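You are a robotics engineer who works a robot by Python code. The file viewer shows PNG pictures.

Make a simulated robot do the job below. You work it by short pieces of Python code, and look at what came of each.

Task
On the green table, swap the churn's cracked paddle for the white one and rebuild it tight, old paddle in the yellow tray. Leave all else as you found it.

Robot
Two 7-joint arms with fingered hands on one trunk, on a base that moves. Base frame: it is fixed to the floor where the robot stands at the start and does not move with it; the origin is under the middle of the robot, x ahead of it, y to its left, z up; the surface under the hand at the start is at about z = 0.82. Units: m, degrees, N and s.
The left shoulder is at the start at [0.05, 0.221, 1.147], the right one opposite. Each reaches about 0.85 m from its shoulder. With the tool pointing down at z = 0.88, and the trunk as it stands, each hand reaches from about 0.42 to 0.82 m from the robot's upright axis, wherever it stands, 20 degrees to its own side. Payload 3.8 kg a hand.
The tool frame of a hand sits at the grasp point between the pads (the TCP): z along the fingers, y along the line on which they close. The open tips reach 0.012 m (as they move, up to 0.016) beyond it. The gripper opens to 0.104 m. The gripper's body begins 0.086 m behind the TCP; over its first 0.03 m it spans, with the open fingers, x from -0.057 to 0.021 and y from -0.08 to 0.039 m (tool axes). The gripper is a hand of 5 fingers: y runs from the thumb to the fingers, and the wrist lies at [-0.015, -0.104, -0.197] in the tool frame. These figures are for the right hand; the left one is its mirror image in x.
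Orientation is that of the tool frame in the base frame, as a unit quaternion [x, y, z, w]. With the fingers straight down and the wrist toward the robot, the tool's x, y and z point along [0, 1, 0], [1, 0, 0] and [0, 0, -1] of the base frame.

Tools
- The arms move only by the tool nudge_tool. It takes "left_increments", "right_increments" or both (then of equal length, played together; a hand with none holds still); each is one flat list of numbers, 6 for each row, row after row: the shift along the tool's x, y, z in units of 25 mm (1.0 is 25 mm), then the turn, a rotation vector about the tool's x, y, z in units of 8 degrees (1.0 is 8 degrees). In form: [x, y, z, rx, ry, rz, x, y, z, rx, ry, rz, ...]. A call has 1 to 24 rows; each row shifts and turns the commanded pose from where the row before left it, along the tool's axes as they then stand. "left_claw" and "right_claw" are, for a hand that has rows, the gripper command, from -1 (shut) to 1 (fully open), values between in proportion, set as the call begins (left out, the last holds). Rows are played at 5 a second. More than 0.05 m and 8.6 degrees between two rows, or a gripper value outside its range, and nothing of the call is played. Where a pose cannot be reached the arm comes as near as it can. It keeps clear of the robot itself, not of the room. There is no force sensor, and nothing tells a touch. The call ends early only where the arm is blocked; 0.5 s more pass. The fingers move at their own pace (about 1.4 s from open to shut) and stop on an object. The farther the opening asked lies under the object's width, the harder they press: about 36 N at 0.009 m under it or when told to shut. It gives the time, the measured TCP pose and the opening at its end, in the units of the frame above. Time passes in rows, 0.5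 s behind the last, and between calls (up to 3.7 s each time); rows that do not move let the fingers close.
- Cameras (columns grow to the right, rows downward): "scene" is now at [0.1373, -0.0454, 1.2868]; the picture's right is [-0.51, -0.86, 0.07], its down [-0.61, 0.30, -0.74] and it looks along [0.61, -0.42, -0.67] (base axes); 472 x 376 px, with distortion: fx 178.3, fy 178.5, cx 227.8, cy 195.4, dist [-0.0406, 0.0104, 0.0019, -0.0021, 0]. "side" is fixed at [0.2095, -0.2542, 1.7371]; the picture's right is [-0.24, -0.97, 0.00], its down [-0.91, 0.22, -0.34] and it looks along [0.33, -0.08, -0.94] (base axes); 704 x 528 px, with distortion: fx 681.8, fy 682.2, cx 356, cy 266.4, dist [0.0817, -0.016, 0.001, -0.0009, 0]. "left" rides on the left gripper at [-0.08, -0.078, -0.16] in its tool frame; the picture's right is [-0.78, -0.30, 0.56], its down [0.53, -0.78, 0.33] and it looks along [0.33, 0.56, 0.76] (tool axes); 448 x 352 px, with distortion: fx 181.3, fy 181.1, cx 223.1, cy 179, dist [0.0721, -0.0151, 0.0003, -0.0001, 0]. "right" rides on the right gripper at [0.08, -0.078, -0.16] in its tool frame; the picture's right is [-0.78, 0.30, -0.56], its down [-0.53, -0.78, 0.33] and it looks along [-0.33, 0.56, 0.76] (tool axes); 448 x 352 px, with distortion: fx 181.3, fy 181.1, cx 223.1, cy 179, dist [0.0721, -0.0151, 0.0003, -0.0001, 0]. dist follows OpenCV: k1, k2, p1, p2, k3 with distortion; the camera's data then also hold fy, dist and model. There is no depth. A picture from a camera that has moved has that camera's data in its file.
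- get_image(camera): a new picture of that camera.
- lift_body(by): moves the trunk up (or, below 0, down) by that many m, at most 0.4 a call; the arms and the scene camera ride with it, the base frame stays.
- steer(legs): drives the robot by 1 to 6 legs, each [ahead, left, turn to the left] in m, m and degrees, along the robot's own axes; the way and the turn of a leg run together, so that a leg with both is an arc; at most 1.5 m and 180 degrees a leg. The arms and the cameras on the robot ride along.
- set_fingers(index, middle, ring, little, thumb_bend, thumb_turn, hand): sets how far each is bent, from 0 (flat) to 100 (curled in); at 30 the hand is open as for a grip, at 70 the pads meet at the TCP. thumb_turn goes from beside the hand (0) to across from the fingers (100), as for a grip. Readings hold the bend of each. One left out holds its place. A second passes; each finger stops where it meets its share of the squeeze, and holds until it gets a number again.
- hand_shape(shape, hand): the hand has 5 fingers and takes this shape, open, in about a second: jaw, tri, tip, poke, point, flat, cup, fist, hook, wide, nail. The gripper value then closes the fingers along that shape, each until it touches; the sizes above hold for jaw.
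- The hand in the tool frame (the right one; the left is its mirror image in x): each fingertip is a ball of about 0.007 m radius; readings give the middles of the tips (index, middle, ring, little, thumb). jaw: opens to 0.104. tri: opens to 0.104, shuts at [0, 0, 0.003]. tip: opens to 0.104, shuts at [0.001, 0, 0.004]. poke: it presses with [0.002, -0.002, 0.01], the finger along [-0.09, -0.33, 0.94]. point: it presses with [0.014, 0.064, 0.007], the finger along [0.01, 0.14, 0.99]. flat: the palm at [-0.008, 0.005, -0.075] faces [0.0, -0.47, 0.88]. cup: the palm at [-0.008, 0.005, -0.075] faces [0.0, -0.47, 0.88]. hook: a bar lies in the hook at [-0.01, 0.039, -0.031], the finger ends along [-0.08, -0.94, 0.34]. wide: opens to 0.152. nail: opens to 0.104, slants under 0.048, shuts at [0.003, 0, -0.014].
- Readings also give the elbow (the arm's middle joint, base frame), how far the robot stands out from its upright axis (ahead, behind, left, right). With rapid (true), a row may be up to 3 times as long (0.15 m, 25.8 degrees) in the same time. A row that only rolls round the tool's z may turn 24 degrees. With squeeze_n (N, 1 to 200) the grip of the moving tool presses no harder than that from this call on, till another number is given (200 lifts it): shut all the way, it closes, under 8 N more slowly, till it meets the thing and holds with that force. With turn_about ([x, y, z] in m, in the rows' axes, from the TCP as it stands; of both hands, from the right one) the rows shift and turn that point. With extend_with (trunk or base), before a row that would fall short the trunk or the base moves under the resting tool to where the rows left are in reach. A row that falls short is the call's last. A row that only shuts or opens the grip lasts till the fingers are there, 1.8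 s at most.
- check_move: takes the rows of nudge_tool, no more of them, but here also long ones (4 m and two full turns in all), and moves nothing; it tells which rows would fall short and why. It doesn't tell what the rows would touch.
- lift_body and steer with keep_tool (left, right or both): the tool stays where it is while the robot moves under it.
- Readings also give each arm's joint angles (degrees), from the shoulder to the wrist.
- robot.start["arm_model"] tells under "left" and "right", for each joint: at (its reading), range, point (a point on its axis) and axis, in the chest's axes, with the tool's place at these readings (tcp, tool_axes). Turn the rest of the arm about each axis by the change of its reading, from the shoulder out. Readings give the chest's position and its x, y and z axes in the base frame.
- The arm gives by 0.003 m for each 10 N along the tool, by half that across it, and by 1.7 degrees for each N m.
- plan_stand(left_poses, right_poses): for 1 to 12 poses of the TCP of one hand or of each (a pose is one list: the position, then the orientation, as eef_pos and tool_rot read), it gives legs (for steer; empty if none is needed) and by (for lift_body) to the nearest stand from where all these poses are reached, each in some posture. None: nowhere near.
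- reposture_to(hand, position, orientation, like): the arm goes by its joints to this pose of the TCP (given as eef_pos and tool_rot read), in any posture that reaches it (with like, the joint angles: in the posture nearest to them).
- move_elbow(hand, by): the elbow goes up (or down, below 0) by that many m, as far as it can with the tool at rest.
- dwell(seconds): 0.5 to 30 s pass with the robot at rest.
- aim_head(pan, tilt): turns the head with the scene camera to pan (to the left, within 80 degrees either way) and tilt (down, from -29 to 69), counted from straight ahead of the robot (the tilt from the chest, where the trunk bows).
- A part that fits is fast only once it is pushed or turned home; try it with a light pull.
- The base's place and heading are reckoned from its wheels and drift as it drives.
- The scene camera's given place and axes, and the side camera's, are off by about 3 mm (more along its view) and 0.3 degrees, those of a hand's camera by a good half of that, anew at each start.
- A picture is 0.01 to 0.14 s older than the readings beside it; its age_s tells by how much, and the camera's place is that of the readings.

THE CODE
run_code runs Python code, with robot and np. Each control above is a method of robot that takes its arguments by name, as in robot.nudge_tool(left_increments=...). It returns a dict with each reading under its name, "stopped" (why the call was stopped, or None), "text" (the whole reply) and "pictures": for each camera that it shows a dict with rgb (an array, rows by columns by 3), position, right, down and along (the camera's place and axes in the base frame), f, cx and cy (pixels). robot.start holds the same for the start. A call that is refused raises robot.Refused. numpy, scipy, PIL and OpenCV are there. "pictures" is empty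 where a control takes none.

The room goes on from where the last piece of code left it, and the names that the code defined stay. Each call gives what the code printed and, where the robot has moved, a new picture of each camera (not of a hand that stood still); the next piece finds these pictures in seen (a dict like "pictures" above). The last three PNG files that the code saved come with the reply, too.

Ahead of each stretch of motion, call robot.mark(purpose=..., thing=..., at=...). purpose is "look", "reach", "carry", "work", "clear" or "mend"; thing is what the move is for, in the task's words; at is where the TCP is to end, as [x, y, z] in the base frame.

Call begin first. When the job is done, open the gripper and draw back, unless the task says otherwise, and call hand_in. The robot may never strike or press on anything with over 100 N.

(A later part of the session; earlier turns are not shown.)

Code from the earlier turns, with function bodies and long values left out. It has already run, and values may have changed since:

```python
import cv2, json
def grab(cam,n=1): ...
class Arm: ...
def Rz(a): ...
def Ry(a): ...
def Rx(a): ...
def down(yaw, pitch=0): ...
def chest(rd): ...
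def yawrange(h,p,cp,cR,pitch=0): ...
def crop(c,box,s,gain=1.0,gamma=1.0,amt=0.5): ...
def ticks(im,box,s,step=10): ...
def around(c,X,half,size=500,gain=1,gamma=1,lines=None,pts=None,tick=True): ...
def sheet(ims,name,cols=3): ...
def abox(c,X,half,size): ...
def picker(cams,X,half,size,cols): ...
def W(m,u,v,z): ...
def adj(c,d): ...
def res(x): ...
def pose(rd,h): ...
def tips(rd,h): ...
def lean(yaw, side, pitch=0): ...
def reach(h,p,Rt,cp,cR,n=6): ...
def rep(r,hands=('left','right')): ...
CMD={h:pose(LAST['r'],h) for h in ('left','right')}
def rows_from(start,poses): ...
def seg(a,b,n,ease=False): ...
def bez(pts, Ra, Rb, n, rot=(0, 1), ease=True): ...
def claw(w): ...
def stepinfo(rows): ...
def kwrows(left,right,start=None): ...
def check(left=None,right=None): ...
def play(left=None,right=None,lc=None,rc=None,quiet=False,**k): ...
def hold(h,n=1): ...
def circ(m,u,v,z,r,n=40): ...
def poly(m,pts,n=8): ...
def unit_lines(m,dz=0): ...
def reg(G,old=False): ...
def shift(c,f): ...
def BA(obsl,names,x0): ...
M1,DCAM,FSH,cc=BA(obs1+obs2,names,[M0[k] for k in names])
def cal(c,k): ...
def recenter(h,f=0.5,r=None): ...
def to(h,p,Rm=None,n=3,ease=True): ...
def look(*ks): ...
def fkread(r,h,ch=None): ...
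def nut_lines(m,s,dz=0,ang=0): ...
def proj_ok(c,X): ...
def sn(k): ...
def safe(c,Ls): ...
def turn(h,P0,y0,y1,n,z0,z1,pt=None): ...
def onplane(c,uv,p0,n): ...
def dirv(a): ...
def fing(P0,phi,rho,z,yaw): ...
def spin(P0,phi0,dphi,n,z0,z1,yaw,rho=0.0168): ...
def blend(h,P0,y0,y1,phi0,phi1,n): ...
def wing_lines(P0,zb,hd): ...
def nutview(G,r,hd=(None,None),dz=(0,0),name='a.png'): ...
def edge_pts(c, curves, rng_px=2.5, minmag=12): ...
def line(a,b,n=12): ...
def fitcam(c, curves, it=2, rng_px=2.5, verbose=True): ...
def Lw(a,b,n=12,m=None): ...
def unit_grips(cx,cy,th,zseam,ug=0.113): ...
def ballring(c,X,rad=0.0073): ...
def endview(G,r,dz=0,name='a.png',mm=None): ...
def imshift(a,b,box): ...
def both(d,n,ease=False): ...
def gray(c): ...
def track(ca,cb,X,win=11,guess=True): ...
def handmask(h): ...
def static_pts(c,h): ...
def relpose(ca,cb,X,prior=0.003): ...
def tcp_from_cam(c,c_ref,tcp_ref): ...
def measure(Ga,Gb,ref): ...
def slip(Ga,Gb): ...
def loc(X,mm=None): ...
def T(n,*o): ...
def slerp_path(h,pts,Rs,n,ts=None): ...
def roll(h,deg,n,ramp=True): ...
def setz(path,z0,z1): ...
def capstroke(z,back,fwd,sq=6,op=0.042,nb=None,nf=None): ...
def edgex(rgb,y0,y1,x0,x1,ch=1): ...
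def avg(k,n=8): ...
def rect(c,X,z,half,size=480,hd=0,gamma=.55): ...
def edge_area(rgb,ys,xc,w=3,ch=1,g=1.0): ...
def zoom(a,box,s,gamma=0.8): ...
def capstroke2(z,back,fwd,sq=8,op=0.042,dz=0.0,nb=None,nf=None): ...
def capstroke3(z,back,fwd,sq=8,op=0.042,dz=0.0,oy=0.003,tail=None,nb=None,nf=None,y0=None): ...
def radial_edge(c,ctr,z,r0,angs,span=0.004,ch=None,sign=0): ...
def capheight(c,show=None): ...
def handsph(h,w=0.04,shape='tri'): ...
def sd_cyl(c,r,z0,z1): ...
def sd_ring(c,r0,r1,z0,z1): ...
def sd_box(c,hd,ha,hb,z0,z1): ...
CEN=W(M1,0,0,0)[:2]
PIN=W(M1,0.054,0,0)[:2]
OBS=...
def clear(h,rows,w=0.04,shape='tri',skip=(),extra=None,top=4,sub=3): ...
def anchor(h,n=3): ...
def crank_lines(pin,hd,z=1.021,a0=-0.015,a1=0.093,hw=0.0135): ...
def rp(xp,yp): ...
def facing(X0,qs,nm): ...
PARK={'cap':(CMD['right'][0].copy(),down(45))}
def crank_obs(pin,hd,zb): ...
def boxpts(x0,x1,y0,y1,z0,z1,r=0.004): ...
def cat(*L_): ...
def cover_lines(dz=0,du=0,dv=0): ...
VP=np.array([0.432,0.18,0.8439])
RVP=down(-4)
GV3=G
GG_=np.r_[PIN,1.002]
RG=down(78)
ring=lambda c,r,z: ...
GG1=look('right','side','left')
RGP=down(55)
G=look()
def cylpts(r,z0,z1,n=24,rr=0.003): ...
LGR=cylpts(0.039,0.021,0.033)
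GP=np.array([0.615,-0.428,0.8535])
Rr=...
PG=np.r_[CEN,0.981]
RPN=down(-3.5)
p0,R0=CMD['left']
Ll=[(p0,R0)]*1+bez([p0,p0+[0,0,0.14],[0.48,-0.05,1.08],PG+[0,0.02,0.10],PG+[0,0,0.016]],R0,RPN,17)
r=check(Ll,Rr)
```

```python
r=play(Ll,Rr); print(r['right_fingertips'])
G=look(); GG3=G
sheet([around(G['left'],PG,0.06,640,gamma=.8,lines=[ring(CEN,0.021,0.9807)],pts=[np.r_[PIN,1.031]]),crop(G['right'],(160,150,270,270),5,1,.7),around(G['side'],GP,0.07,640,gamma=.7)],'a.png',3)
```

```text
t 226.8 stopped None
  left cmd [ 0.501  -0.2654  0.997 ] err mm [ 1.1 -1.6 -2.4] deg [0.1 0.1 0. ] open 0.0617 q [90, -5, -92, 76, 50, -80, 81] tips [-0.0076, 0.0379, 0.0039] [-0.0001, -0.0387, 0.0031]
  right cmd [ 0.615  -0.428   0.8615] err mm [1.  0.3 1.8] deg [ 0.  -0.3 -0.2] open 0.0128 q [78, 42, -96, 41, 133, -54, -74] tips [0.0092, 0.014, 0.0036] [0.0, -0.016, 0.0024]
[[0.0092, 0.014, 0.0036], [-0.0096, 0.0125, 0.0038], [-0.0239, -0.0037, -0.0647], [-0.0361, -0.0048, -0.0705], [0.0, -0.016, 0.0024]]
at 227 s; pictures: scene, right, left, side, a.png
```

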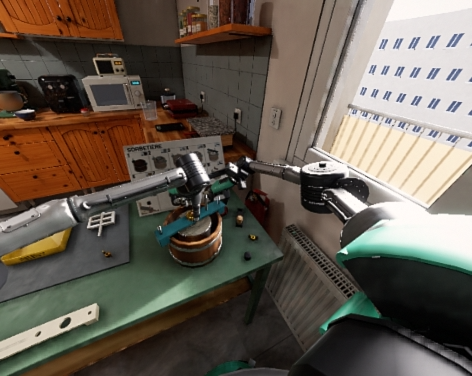

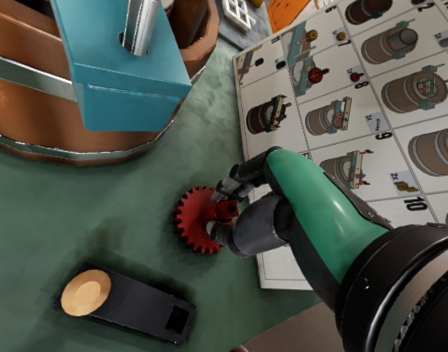

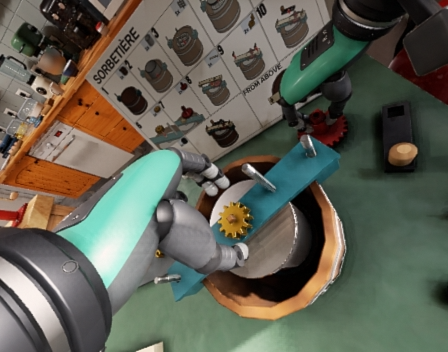

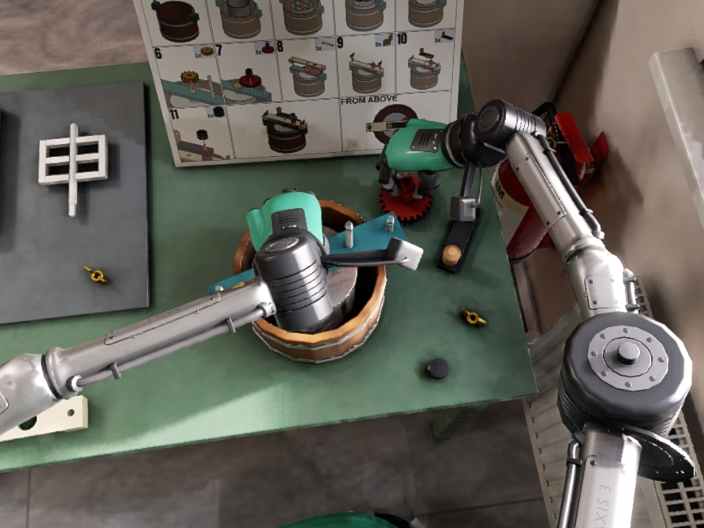

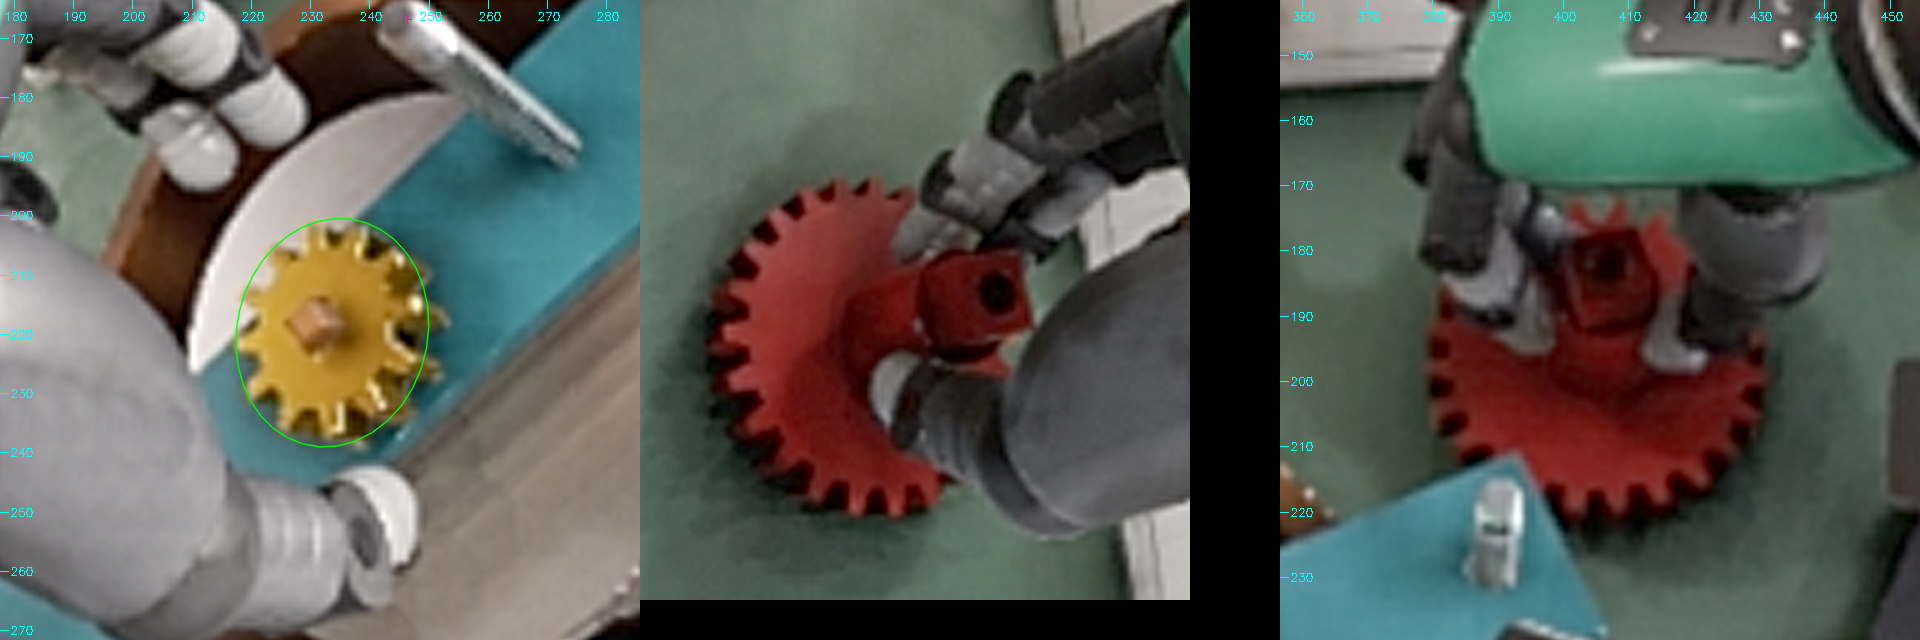

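```python
anchor('left',3)
r=play(to('left',PG+[0,0,0.001],RPN,3),to('right',GP+[0,0,-0.0012],None,3))
G=look('left','right'); GG4=G; PARK['gear']=(pose(r,'right')[0],RGP)
ims=[rect(G['left'],CEN,0.9807,0.045,640,hd=-3.5,gamma=.8),crop(GG3['right'],(160,150,270,270),5,1,.7),crop(G['right'],(160,150,270,270),5,1,.7)]
cv2.line(ims[0],(320,0),(320,640),(0,255,0),1); cv2.line(ims[0],(0,320),(640,320),(0,255,0),1)
sheet(ims,'a.png',3)
```

```text
left anchored by [ 1.2 -1.2  0. ] [ 0.08  0.08 -0.03]
t 227.9 stopped None
  left cmd [ 0.501  -0.2654  0.982 ] err mm [ 1.2 -0.8 -1.9] deg [0.1 0.1 0. ] open 0.0617 q [88, -4, -94, 76, 49, -79, 82] tips [-0.0076, 0.0379, 0.0039] [-0.0001, -0.0387, 0.0031]
  right cmd [ 0.615  -0.428   0.8523] err mm [0.4 1.2 2.3] deg [ 0.  -0.3 -0.2] open 0.0128 q [77, 41, -96, 40, 133, -54, -75] tips [0.0092, 0.014, 0.0036] [0.0, -0.016, 0.0024]
at 228 s; pictures: scene, right, left, side, a.png
```

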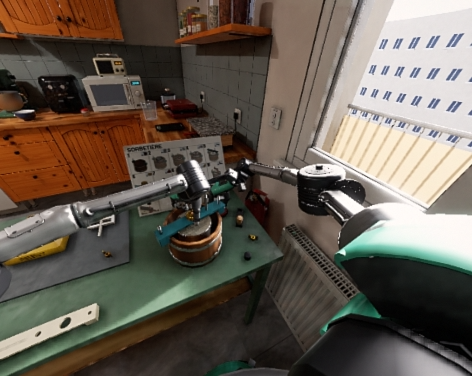

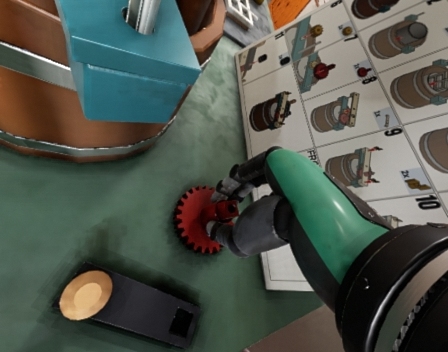

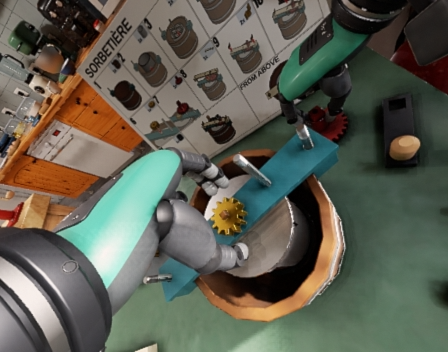

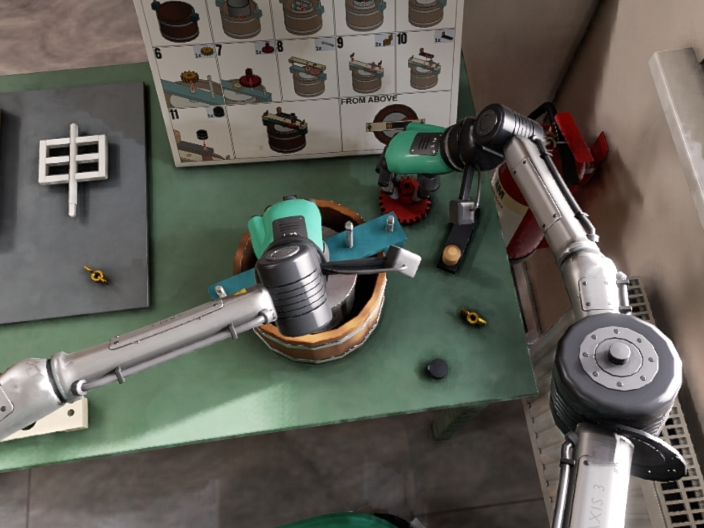

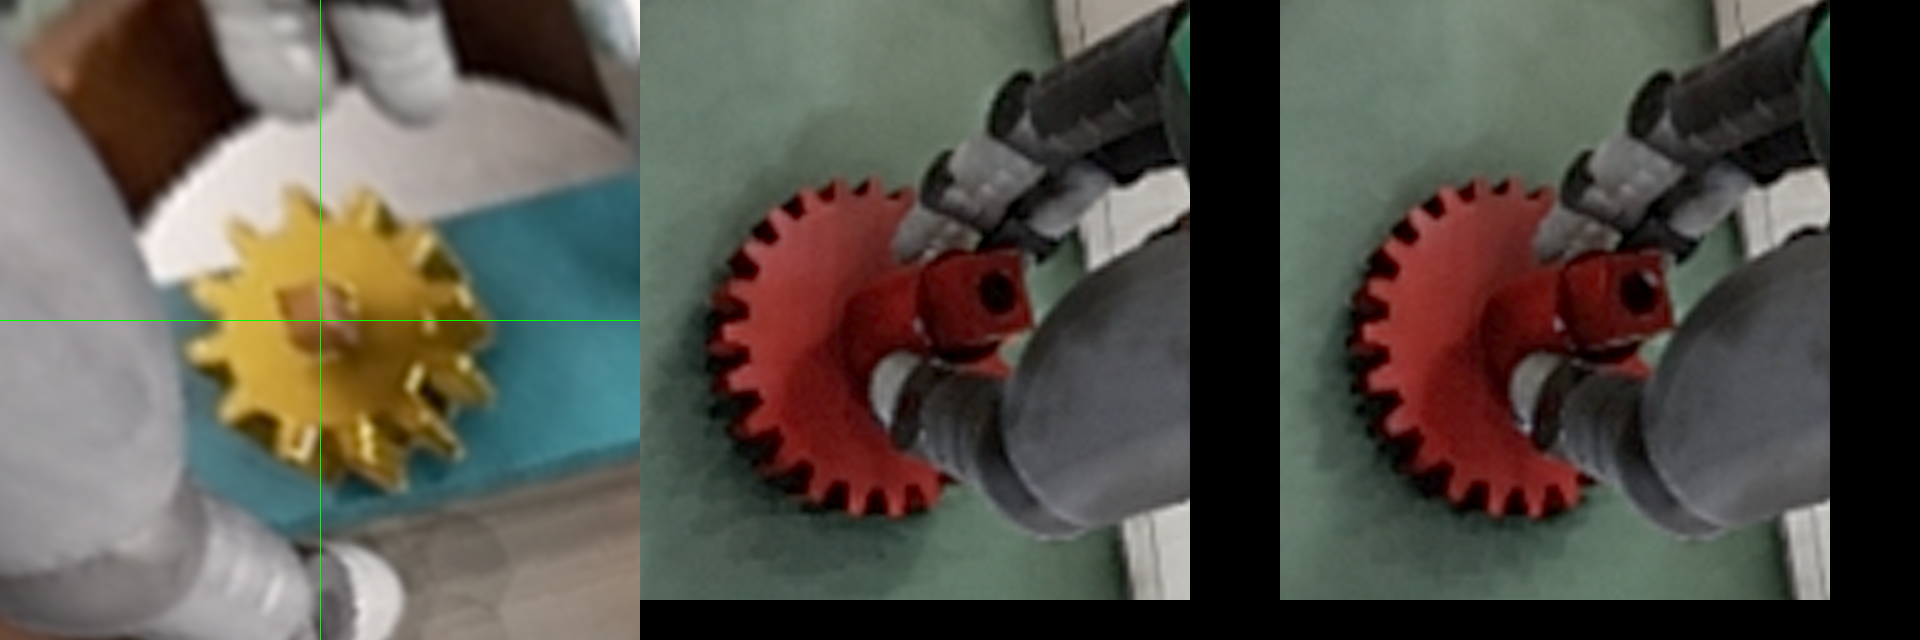

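```python
r=play(to('left',PG+[-0.0008,0.0005,0.0024],RPN,1),to('right',GP+[0,0,-0.0022],None,1))
r=play(hold('left',1),hold('right',1),lc=-1,rc=claw(0.05),squeeze_n=10); print(r['left_fingertips'])
GG5=look('left','right'); PING=(pose(r,'left')[0],RPN)
PP=np.array([0.615,0.125,0.8425]); RPP=down(-3.5)
robot.mark(purpose='carry',thing='pinion',at=PP.tolist())
p0=CMD['right'][0]; p1=CMD['left'][0]
r=play([(p1+[0,0,z],RPN) for z in (0,0.003,0.009,0.018)],[(p0+[0,0,z],RGP) for z in (0.004,0.018,0.038,0.055)]); print(r['left_fingertips'])
G=look(); GG6=G
sheet([crop(GG5['left'],(180,160,290,270),6,1,.8),crop(G['left'],(180,160,290,270),6,1,.8),around(G['scene'],PG,0.07,660,gamma=.8),around(G['side'],GP,0.07,660,gamma=.7)],'a.png',2)
```

```text
t 228.5 stopped None
  left cmd [ 0.5002 -0.2649  0.9834] err mm [ 0.6  0.7 -0.7] deg [ 0.2 -0.   0. ] open 0.0617 q [88, -4, -93, 76, 49, -79, 82] tips [-0.0076, 0.0379, 0.0039] [-0.0001, -0.0387, 0.0031]
  right cmd [ 0.615  -0.428   0.8513] err mm [0.4 1.1 3.1] deg [-0.1 -0.2 -0. ] open 0.0128 q [77, 40, -96, 39, 133, -54, -75] tips [0.0092, 0.014, 0.0036] [0.0, -0.016, 0.0024]
t 230.6 stopped None
  left cmd [ 0.5002 -0.2649  0.9834] err mm [ 0.8  0.4 -0.4] deg [ 0.2 -0.   0. ] open 0.0247 q [88, -4, -93, 76, 49, -79, 82] tips [-0.0086, 0.0191, 0.0046] [-0.0001, -0.024, 0.0028]
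  right cmd [ 0.615  -0.428   0.8513] err mm [1.1 1.5 2. ] deg [-0.1 -0.2 -0. ] open 0.0494 q [77, 40, -96, 39, 133, -54, -75] tips [0.0092, 0.0325, 0.003] [-0.0005, -0.0337, 0.0027]
[[-0.0086, 0.0191, 0.0046], [0.0095, 0.0195, 0.0039], [0.0253, -0.0056, -0.0595], [0.0358, -0.0073, -0.0664], [-0.0001, -0.024, 0.0028]]
t 232.6 stopped None
  left cmd [ 0.5002 -0.2649  1.0014] err mm [ 1.1 -1.6 -1. ] deg [0.1 0.1 0. ] open 0.0257 q [90, -4, -92, 76, 50, -81, 81] tips [-0.0086, 0.0191, 0.0046] [-0.0001, -0.024, 0.0028]
  right cmd [ 0.615  -0.428   0.9063] err mm [-0.1  2.6  0.8] deg [-0.1 -0.2 -0. ] open 0.0494 q [85, 46, -100, 49, 131, -54, -68] tips [0.0092, 0.0325, 0.003] [-0.0005, -0.0337, 0.0027]
[[-0.0086, 0.0191, 0.0046], [0.0095, 0.0195, 0.0039], [0.0244, -0.0055, -0.0653], [0.037, -0.0056, -0.0711], [-0.0001, -0.024, 0.0028]]
at 233 s; pictures: scene, right, left, side, a.png
```

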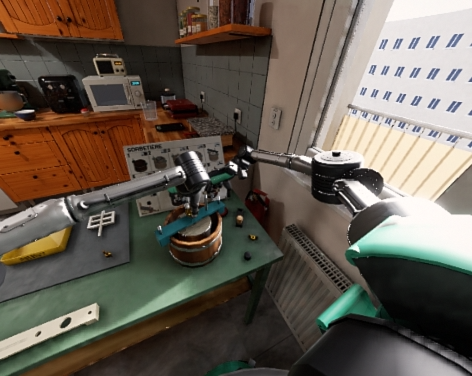

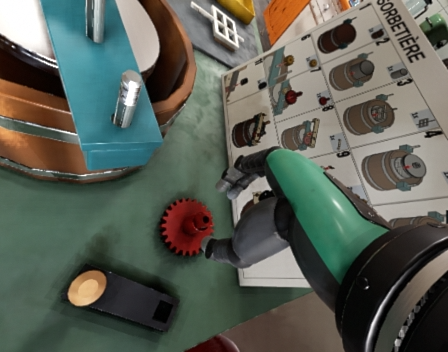

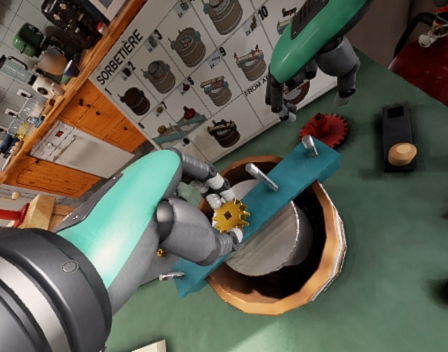

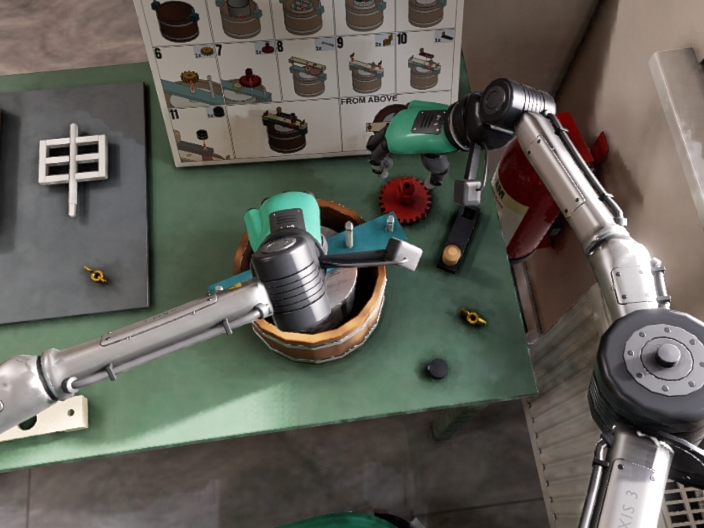

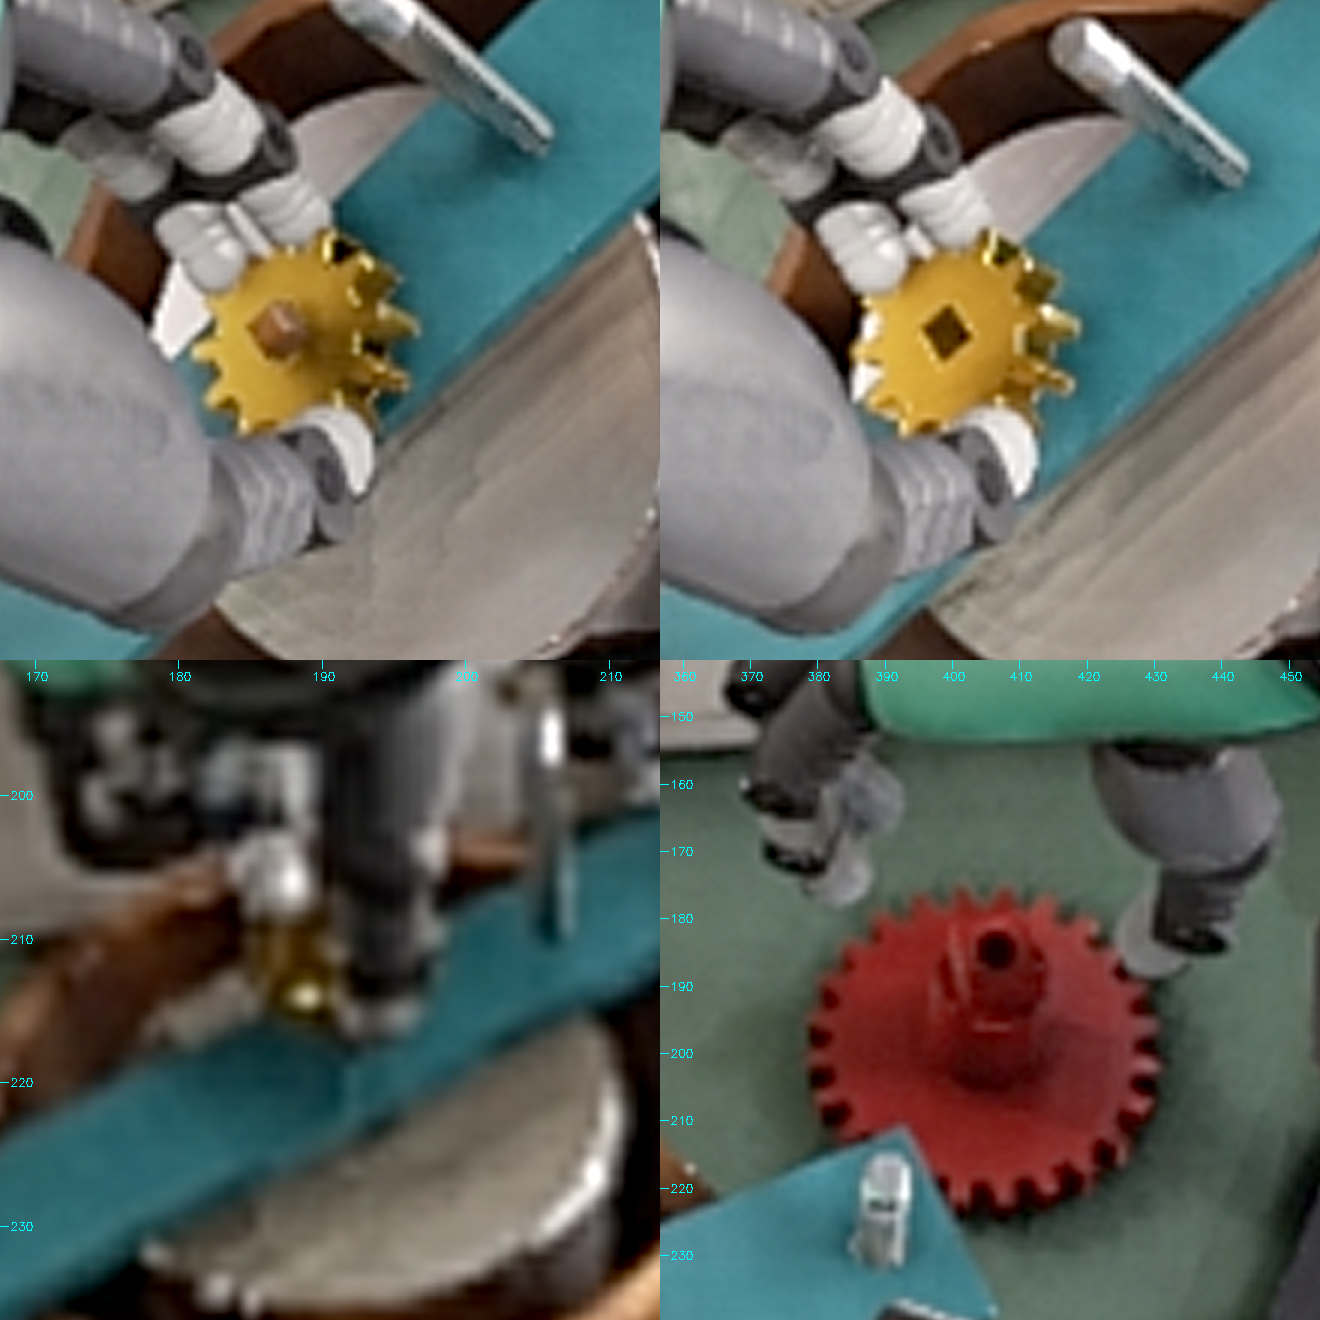

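```python
OBS.pop('pinion'); OBS['gearP']=sd_cyl((0.616,-0.427),0.039,0.82,0.834); OBS['hubP']=sd_cyl((0.616,-0.427),0.012,0.82,0.874)
OBS['shaft']=sd_cyl(CEN,0.005,0.94,0.985)
PP=np.array([0.615,0.125,0.8445])
p0,R0=CMD['left']
Ll=bez([p0,p0+[0,0.0,0.07],[0.53,-0.12,1.10],[0.615,0.12,1.04],PP+[0,0,0.07],PP+[0,0,0.007]],R0,RPP,20)
clear('left',Ll,0.036,extra=cylpts(0.021,0.002,0.015))
BG=W(M1,0.002,0,0.968); RB=down(190.13)
p0,R0=CMD['right']
Rr=bez([p0,p0+[0,0,0.16],[0.55,-0.42,1.13],BG+[0,0,0.17],BG+[0,0,0.10],BG+[0,0,0.014]],R0,RB,20,rot=(0.04,0.86))
clear('right',Rr+[(BG,RB)],0.06,top=7)
r=check(Ll,Rr)
BH=np.array([0.49,-0.48,1.07])
r=check(None,Rr+[(BG,RB),(BG+[0,0,0.06],RB),(BH,down(110))])
```

```text
left clear: [('shaft', 12, 'LOAD', 0.0), ('bridge', 28, 'LOAD', 0.0), ('pin', 31, 'LOAD', 0.0), ('studL', 48, 'LOAD', 5.3)]
right clear: [('bridge', 9, 'thumb', 20.0), ('can', 12, 'finger', 20.0), ('shaft', 19, 'curled', 20.0), ('tub', 38, 'finger', 20.0), ('pin', 40, 'finger', 20.0), ('hubP', 49, 'finger', 0.0), ('studL', 54, 'curled', 20.0)]
{'left_increments': (20, np.float64(44.4), np.float64(0.0)), 'right_increments': (20, np.float64(27.4), np.float64(8.2))}
every row is in reach
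left fingertips at the last pose, as now bent (base frame): [[0.633, 0.115, 0.847], [0.634, 0.133, 0.848], [0.611, 0.15, 0.918], [0.611, 0.162, 0.923], [0.59, 0.127, 0.849]]
right fingertips at the last pose, as now bent (base frame): [[0.471, -0.281, 0.979], [0.468, -0.265, 0.979], [0.504, -0.241, 1.038], [0.503, -0.229, 1.045], [0.534, -0.261, 0.98]]
{'right_increments': (23, np.float64(217.0), np.float64(80.1))}
every row is in reach
right fingertips at the last pose, as now bent (base frame): [[0.47, -0.452, 1.067], [0.486, -0.447, 1.067], [0.515, -0.477, 1.126], [0.527, -0.474, 1.133], [0.501, -0.51, 1.068]]
at 233 s; pictures: scene, side
```

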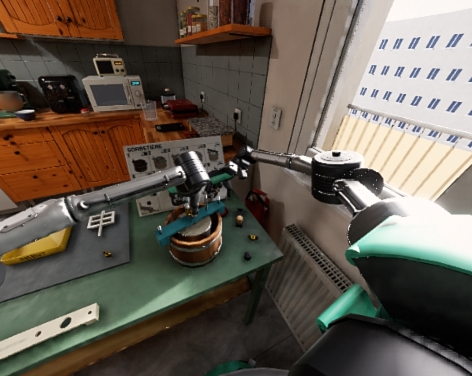

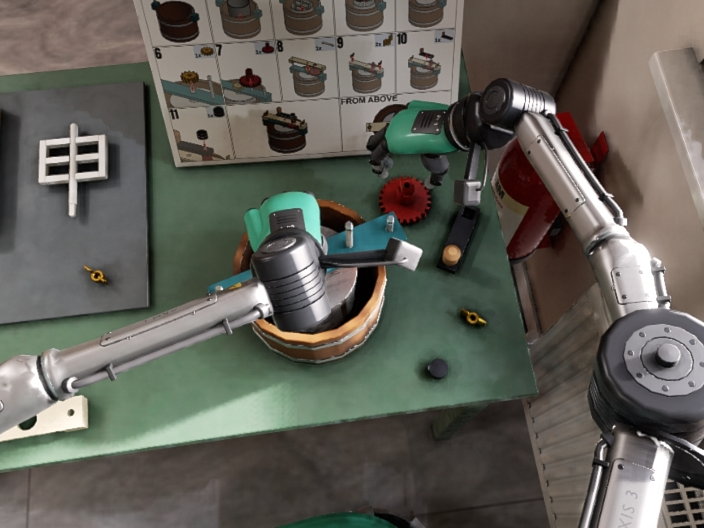

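```python
r=play(Ll,Rr,rc=claw(0.06))
G=look(); GB0=G
def bridge_lines(dz=0,du=0,dv=0):
    return [np.array([W(M1,a_+du,b_+dv,0.9676+dz) for a_,b_ in ((-.122,-.019),(.122,-.019),(.122,.019),(-.122,.019),(-.122,-.019))])]
sheet([around(G['right'],BG,0.13,900,gamma=.8,lines=bridge_lines(),pts=[W(M1,-0.108,0,1.0006),W(M1,0.108,0,1.0006),W(M1,0.054,0,1.031)]),around(G['left'],PP,0.07,900,gamma=.7)],'a.png',2)
```

```text
t 237.2 stopped None
  left cmd [0.615  0.125  0.8515] err mm [-1.4  1.1  1.7] deg [ 0.2 -0.   0. ] open 0.0263 q [74, 44, -92, 79, 51, -44, 49] tips [-0.0081, 0.0184, 0.0041] [-0.0006, -0.0237, 0.0027]
  right cmd [ 0.5013 -0.2674  0.982 ] err mm [-0.1  1.   1.5] deg [-0.1  0.2 -0.1] open 0.0595 q [98, 18, -110, 53, 119, -112, -156] tips [0.0087, 0.0368, 0.0043] [0.0002, -0.0381, 0.0018]
at 237 s; pictures: scene, right, left, side, a.png
```

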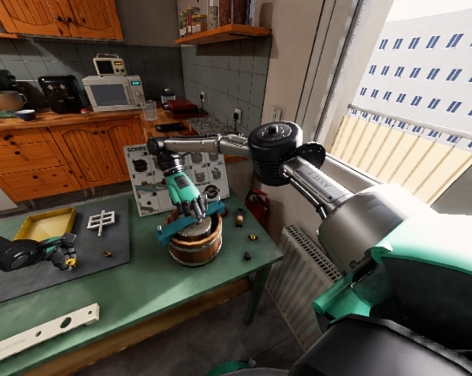

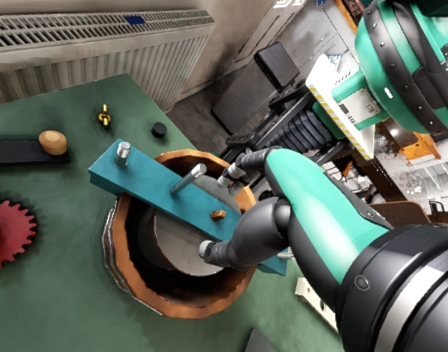

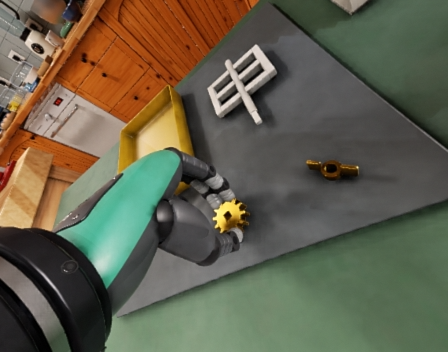

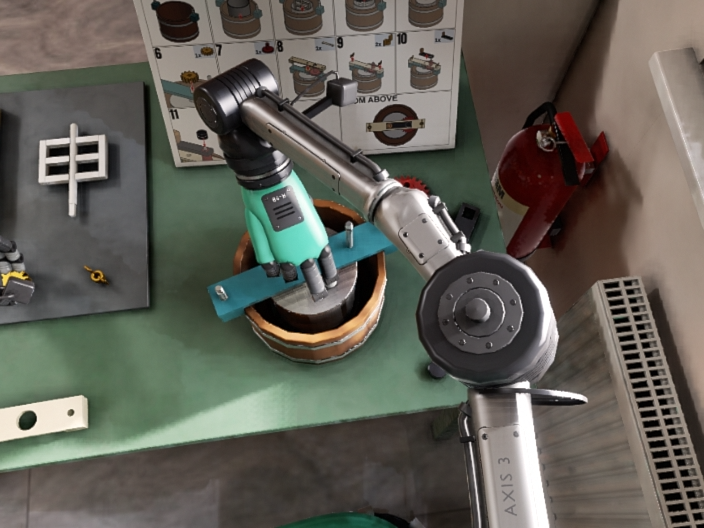

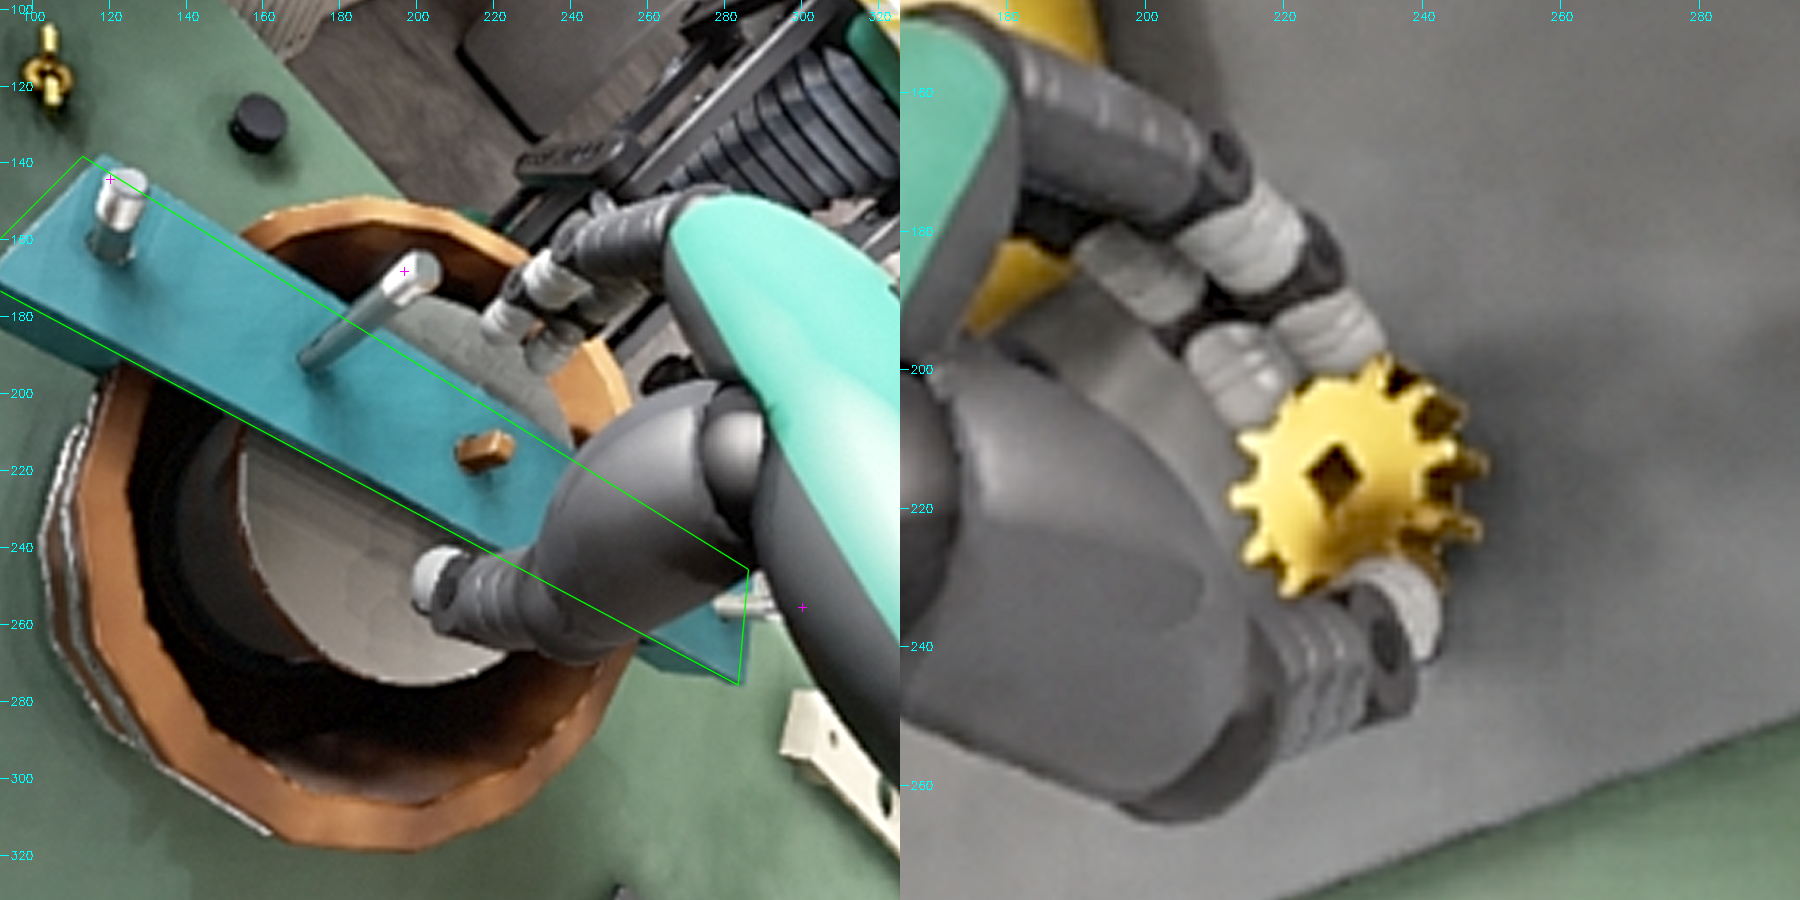

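```python
robot.mark(purpose='reach',thing='bridge',at=BG.tolist())
r=play(to('left',PP+[0,0,-0.0012],None,3),to('right',BG+[0,-0.0005,-0.0008],None,3))
G=look(); GB1=G; PARK['pinion']=(pose(r,'left')[0],RPP)
sheet([around(G['right'],BG,0.07,700,gamma=.8,lines=bridge_lines()),around(G['left'],PP,0.05,700,gamma=.7),around(G['scene'],BG,0.06,700,gamma=.8,lines=bridge_lines()+bridge_lines(-0.008)),around(G['side'],BG,0.06,700,gamma=.8,lines=bridge_lines()+bridge_lines(-0.008),pts=list(tips(r,'right')[:2]))],'a.png',2)
```

```text
t 238.3 stopped None
  left cmd [0.615  0.125  0.8433] err mm [-1.5  0.3  1.4] deg [0.1 0.1 0. ] open 0.0263 q [75, 44, -94, 78, 51, -42, 50] tips [-0.0081, 0.0184, 0.0041] [-0.0006, -0.0237, 0.0027]
  right cmd [ 0.5013 -0.2679  0.9672] err mm [-0.3 -0.9  0.6] deg [-0.1  0.2 -0.2] open 0.0595 q [96, 18, -110, 52, 118, -111, -157] tips [0.0087, 0.0368, 0.0043] [0.0002, -0.0381, 0.0018]
at 238 s; pictures: scene, right, left, side, a.png
```

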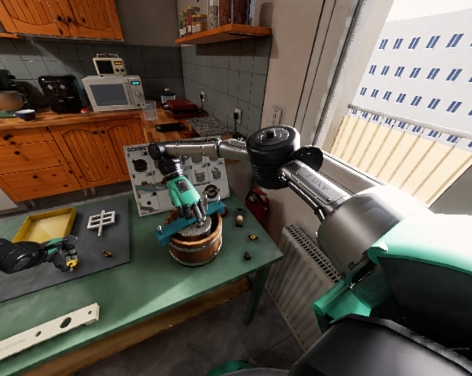

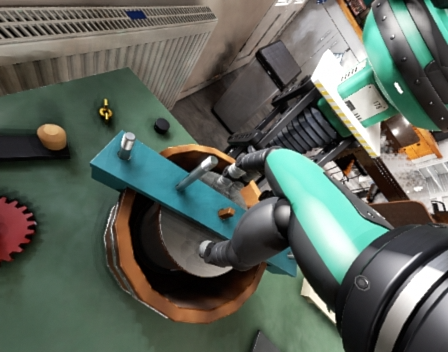

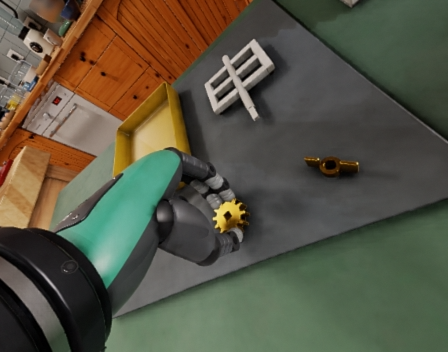

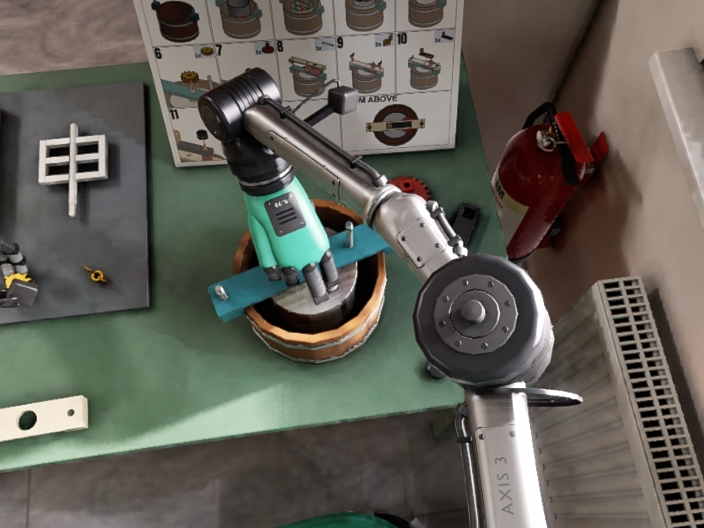

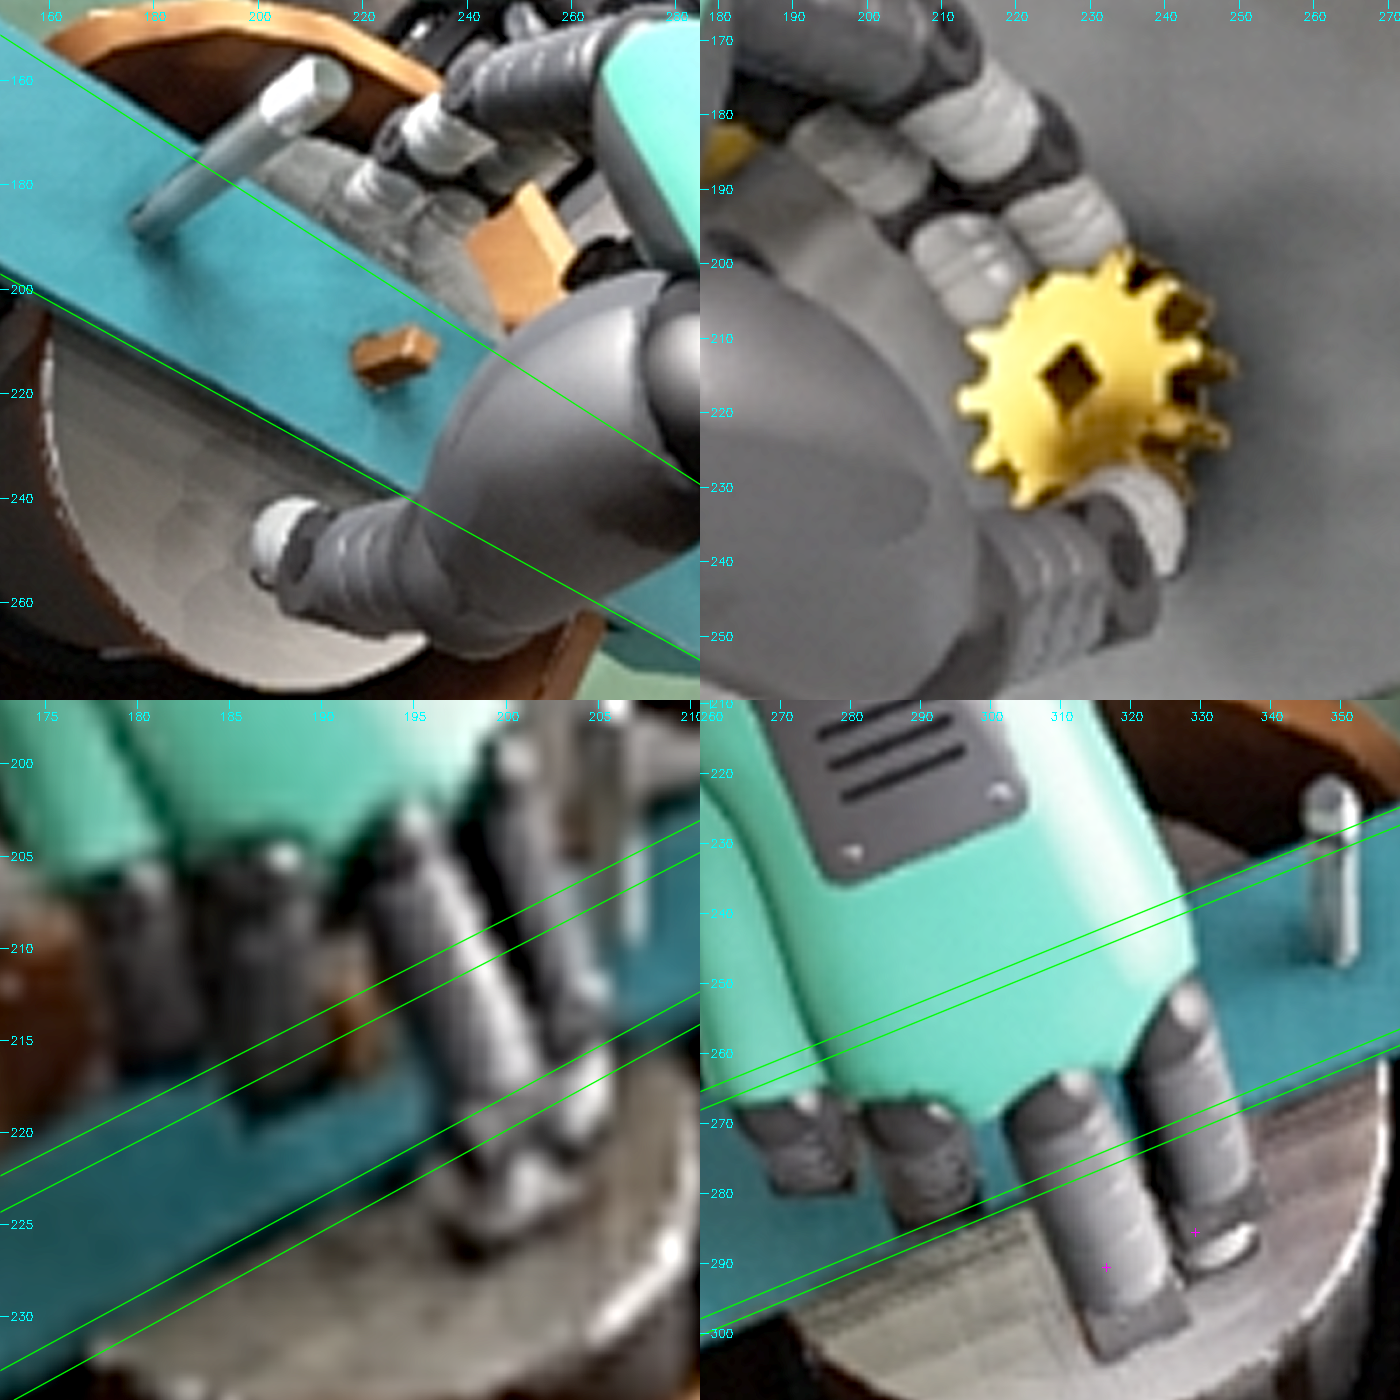

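```python
r=play(hold('left',1),hold('right',1),lc=claw(0.06),rc=-1,squeeze_n=17); print(r['right_fingertips'])
GB2=look(); BRG=(pose(r,'right')[0],CMD['right'][0].copy())
robot.mark(purpose='carry',thing='bridge',at=BH.tolist())
p0=CMD['left'][0]; p1=CMD['right'][0]
r=play([(p0+[0,0,z],RPP) for z in (0.003,0.012,0.028,0.045)],[(p1+[0,0,z],RB) for z in (0,0.002,0.006,0.011)]); print(r['right_fingertips'])
G=look(); GB3=G
sheet([crop(GB2['right'],(80,110,310,300),4,1,.8),crop(G['right'],(80,110,310,300),4,1,.8),around(GB2['scene'],BG,0.14,760,gamma=.7),around(G['scene'],BG,0.14,760,gamma=.7)],'a.png',2)
```

```text
t 240.2 stopped None
  left cmd [0.615  0.125  0.8433] err mm [-1.3  0.4  1.1] deg [ 0.2 -0.   0. ] open 0.06 q [75, 44, -94, 78, 51, -42, 50] tips [-0.0096, 0.0379, 0.004] [-0.0004, -0.0377, 0.0031]
  right cmd [ 0.5013 -0.2679  0.9672] err mm [-0.3 -1.   0.2] deg [-0.1  0.2 -0.1] open 0.0328 q [96, 18, -110, 52, 118, -111, -157] tips [0.009, 0.0236, 0.0042] [-0.0002, -0.0245, 0.0035]
[[0.009, 0.0236, 0.0042], [-0.0092, 0.0244, 0.0038], [-0.0245, -0.0071, -0.0602], [-0.0345, -0.0087, -0.067], [-0.0002, -0.0245, 0.0035]]
t 242.2 stopped None
  left cmd [0.615  0.125  0.8883] err mm [-0.2  0.  -0.2] deg [0.1 0.1 0. ] open 0.06 q [78, 46, -92, 82, 54, -47, 48] tips [-0.0096, 0.0379, 0.004] [-0.0004, -0.0377, 0.0031]
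  right cmd [ 0.5013 -0.2679  0.9782] err mm [-0.4  0.1 -0.9] deg [-0.1  0.2 -0.2] open 0.0317 q [97, 18, -109, 53, 118, -112, -156] tips [0.009, 0.0236, 0.0042] [-0.0002, -0.0245, 0.0035]
[[0.009, 0.0236, 0.0042], [-0.0076, 0.0237, 0.0038], [-0.0251, -0.0051, -0.065], [-0.0368, -0.0064, -0.0709], [-0.0002, -0.0245, 0.0035]]
at 242 s; pictures: scene, right, left, side, a.png
```

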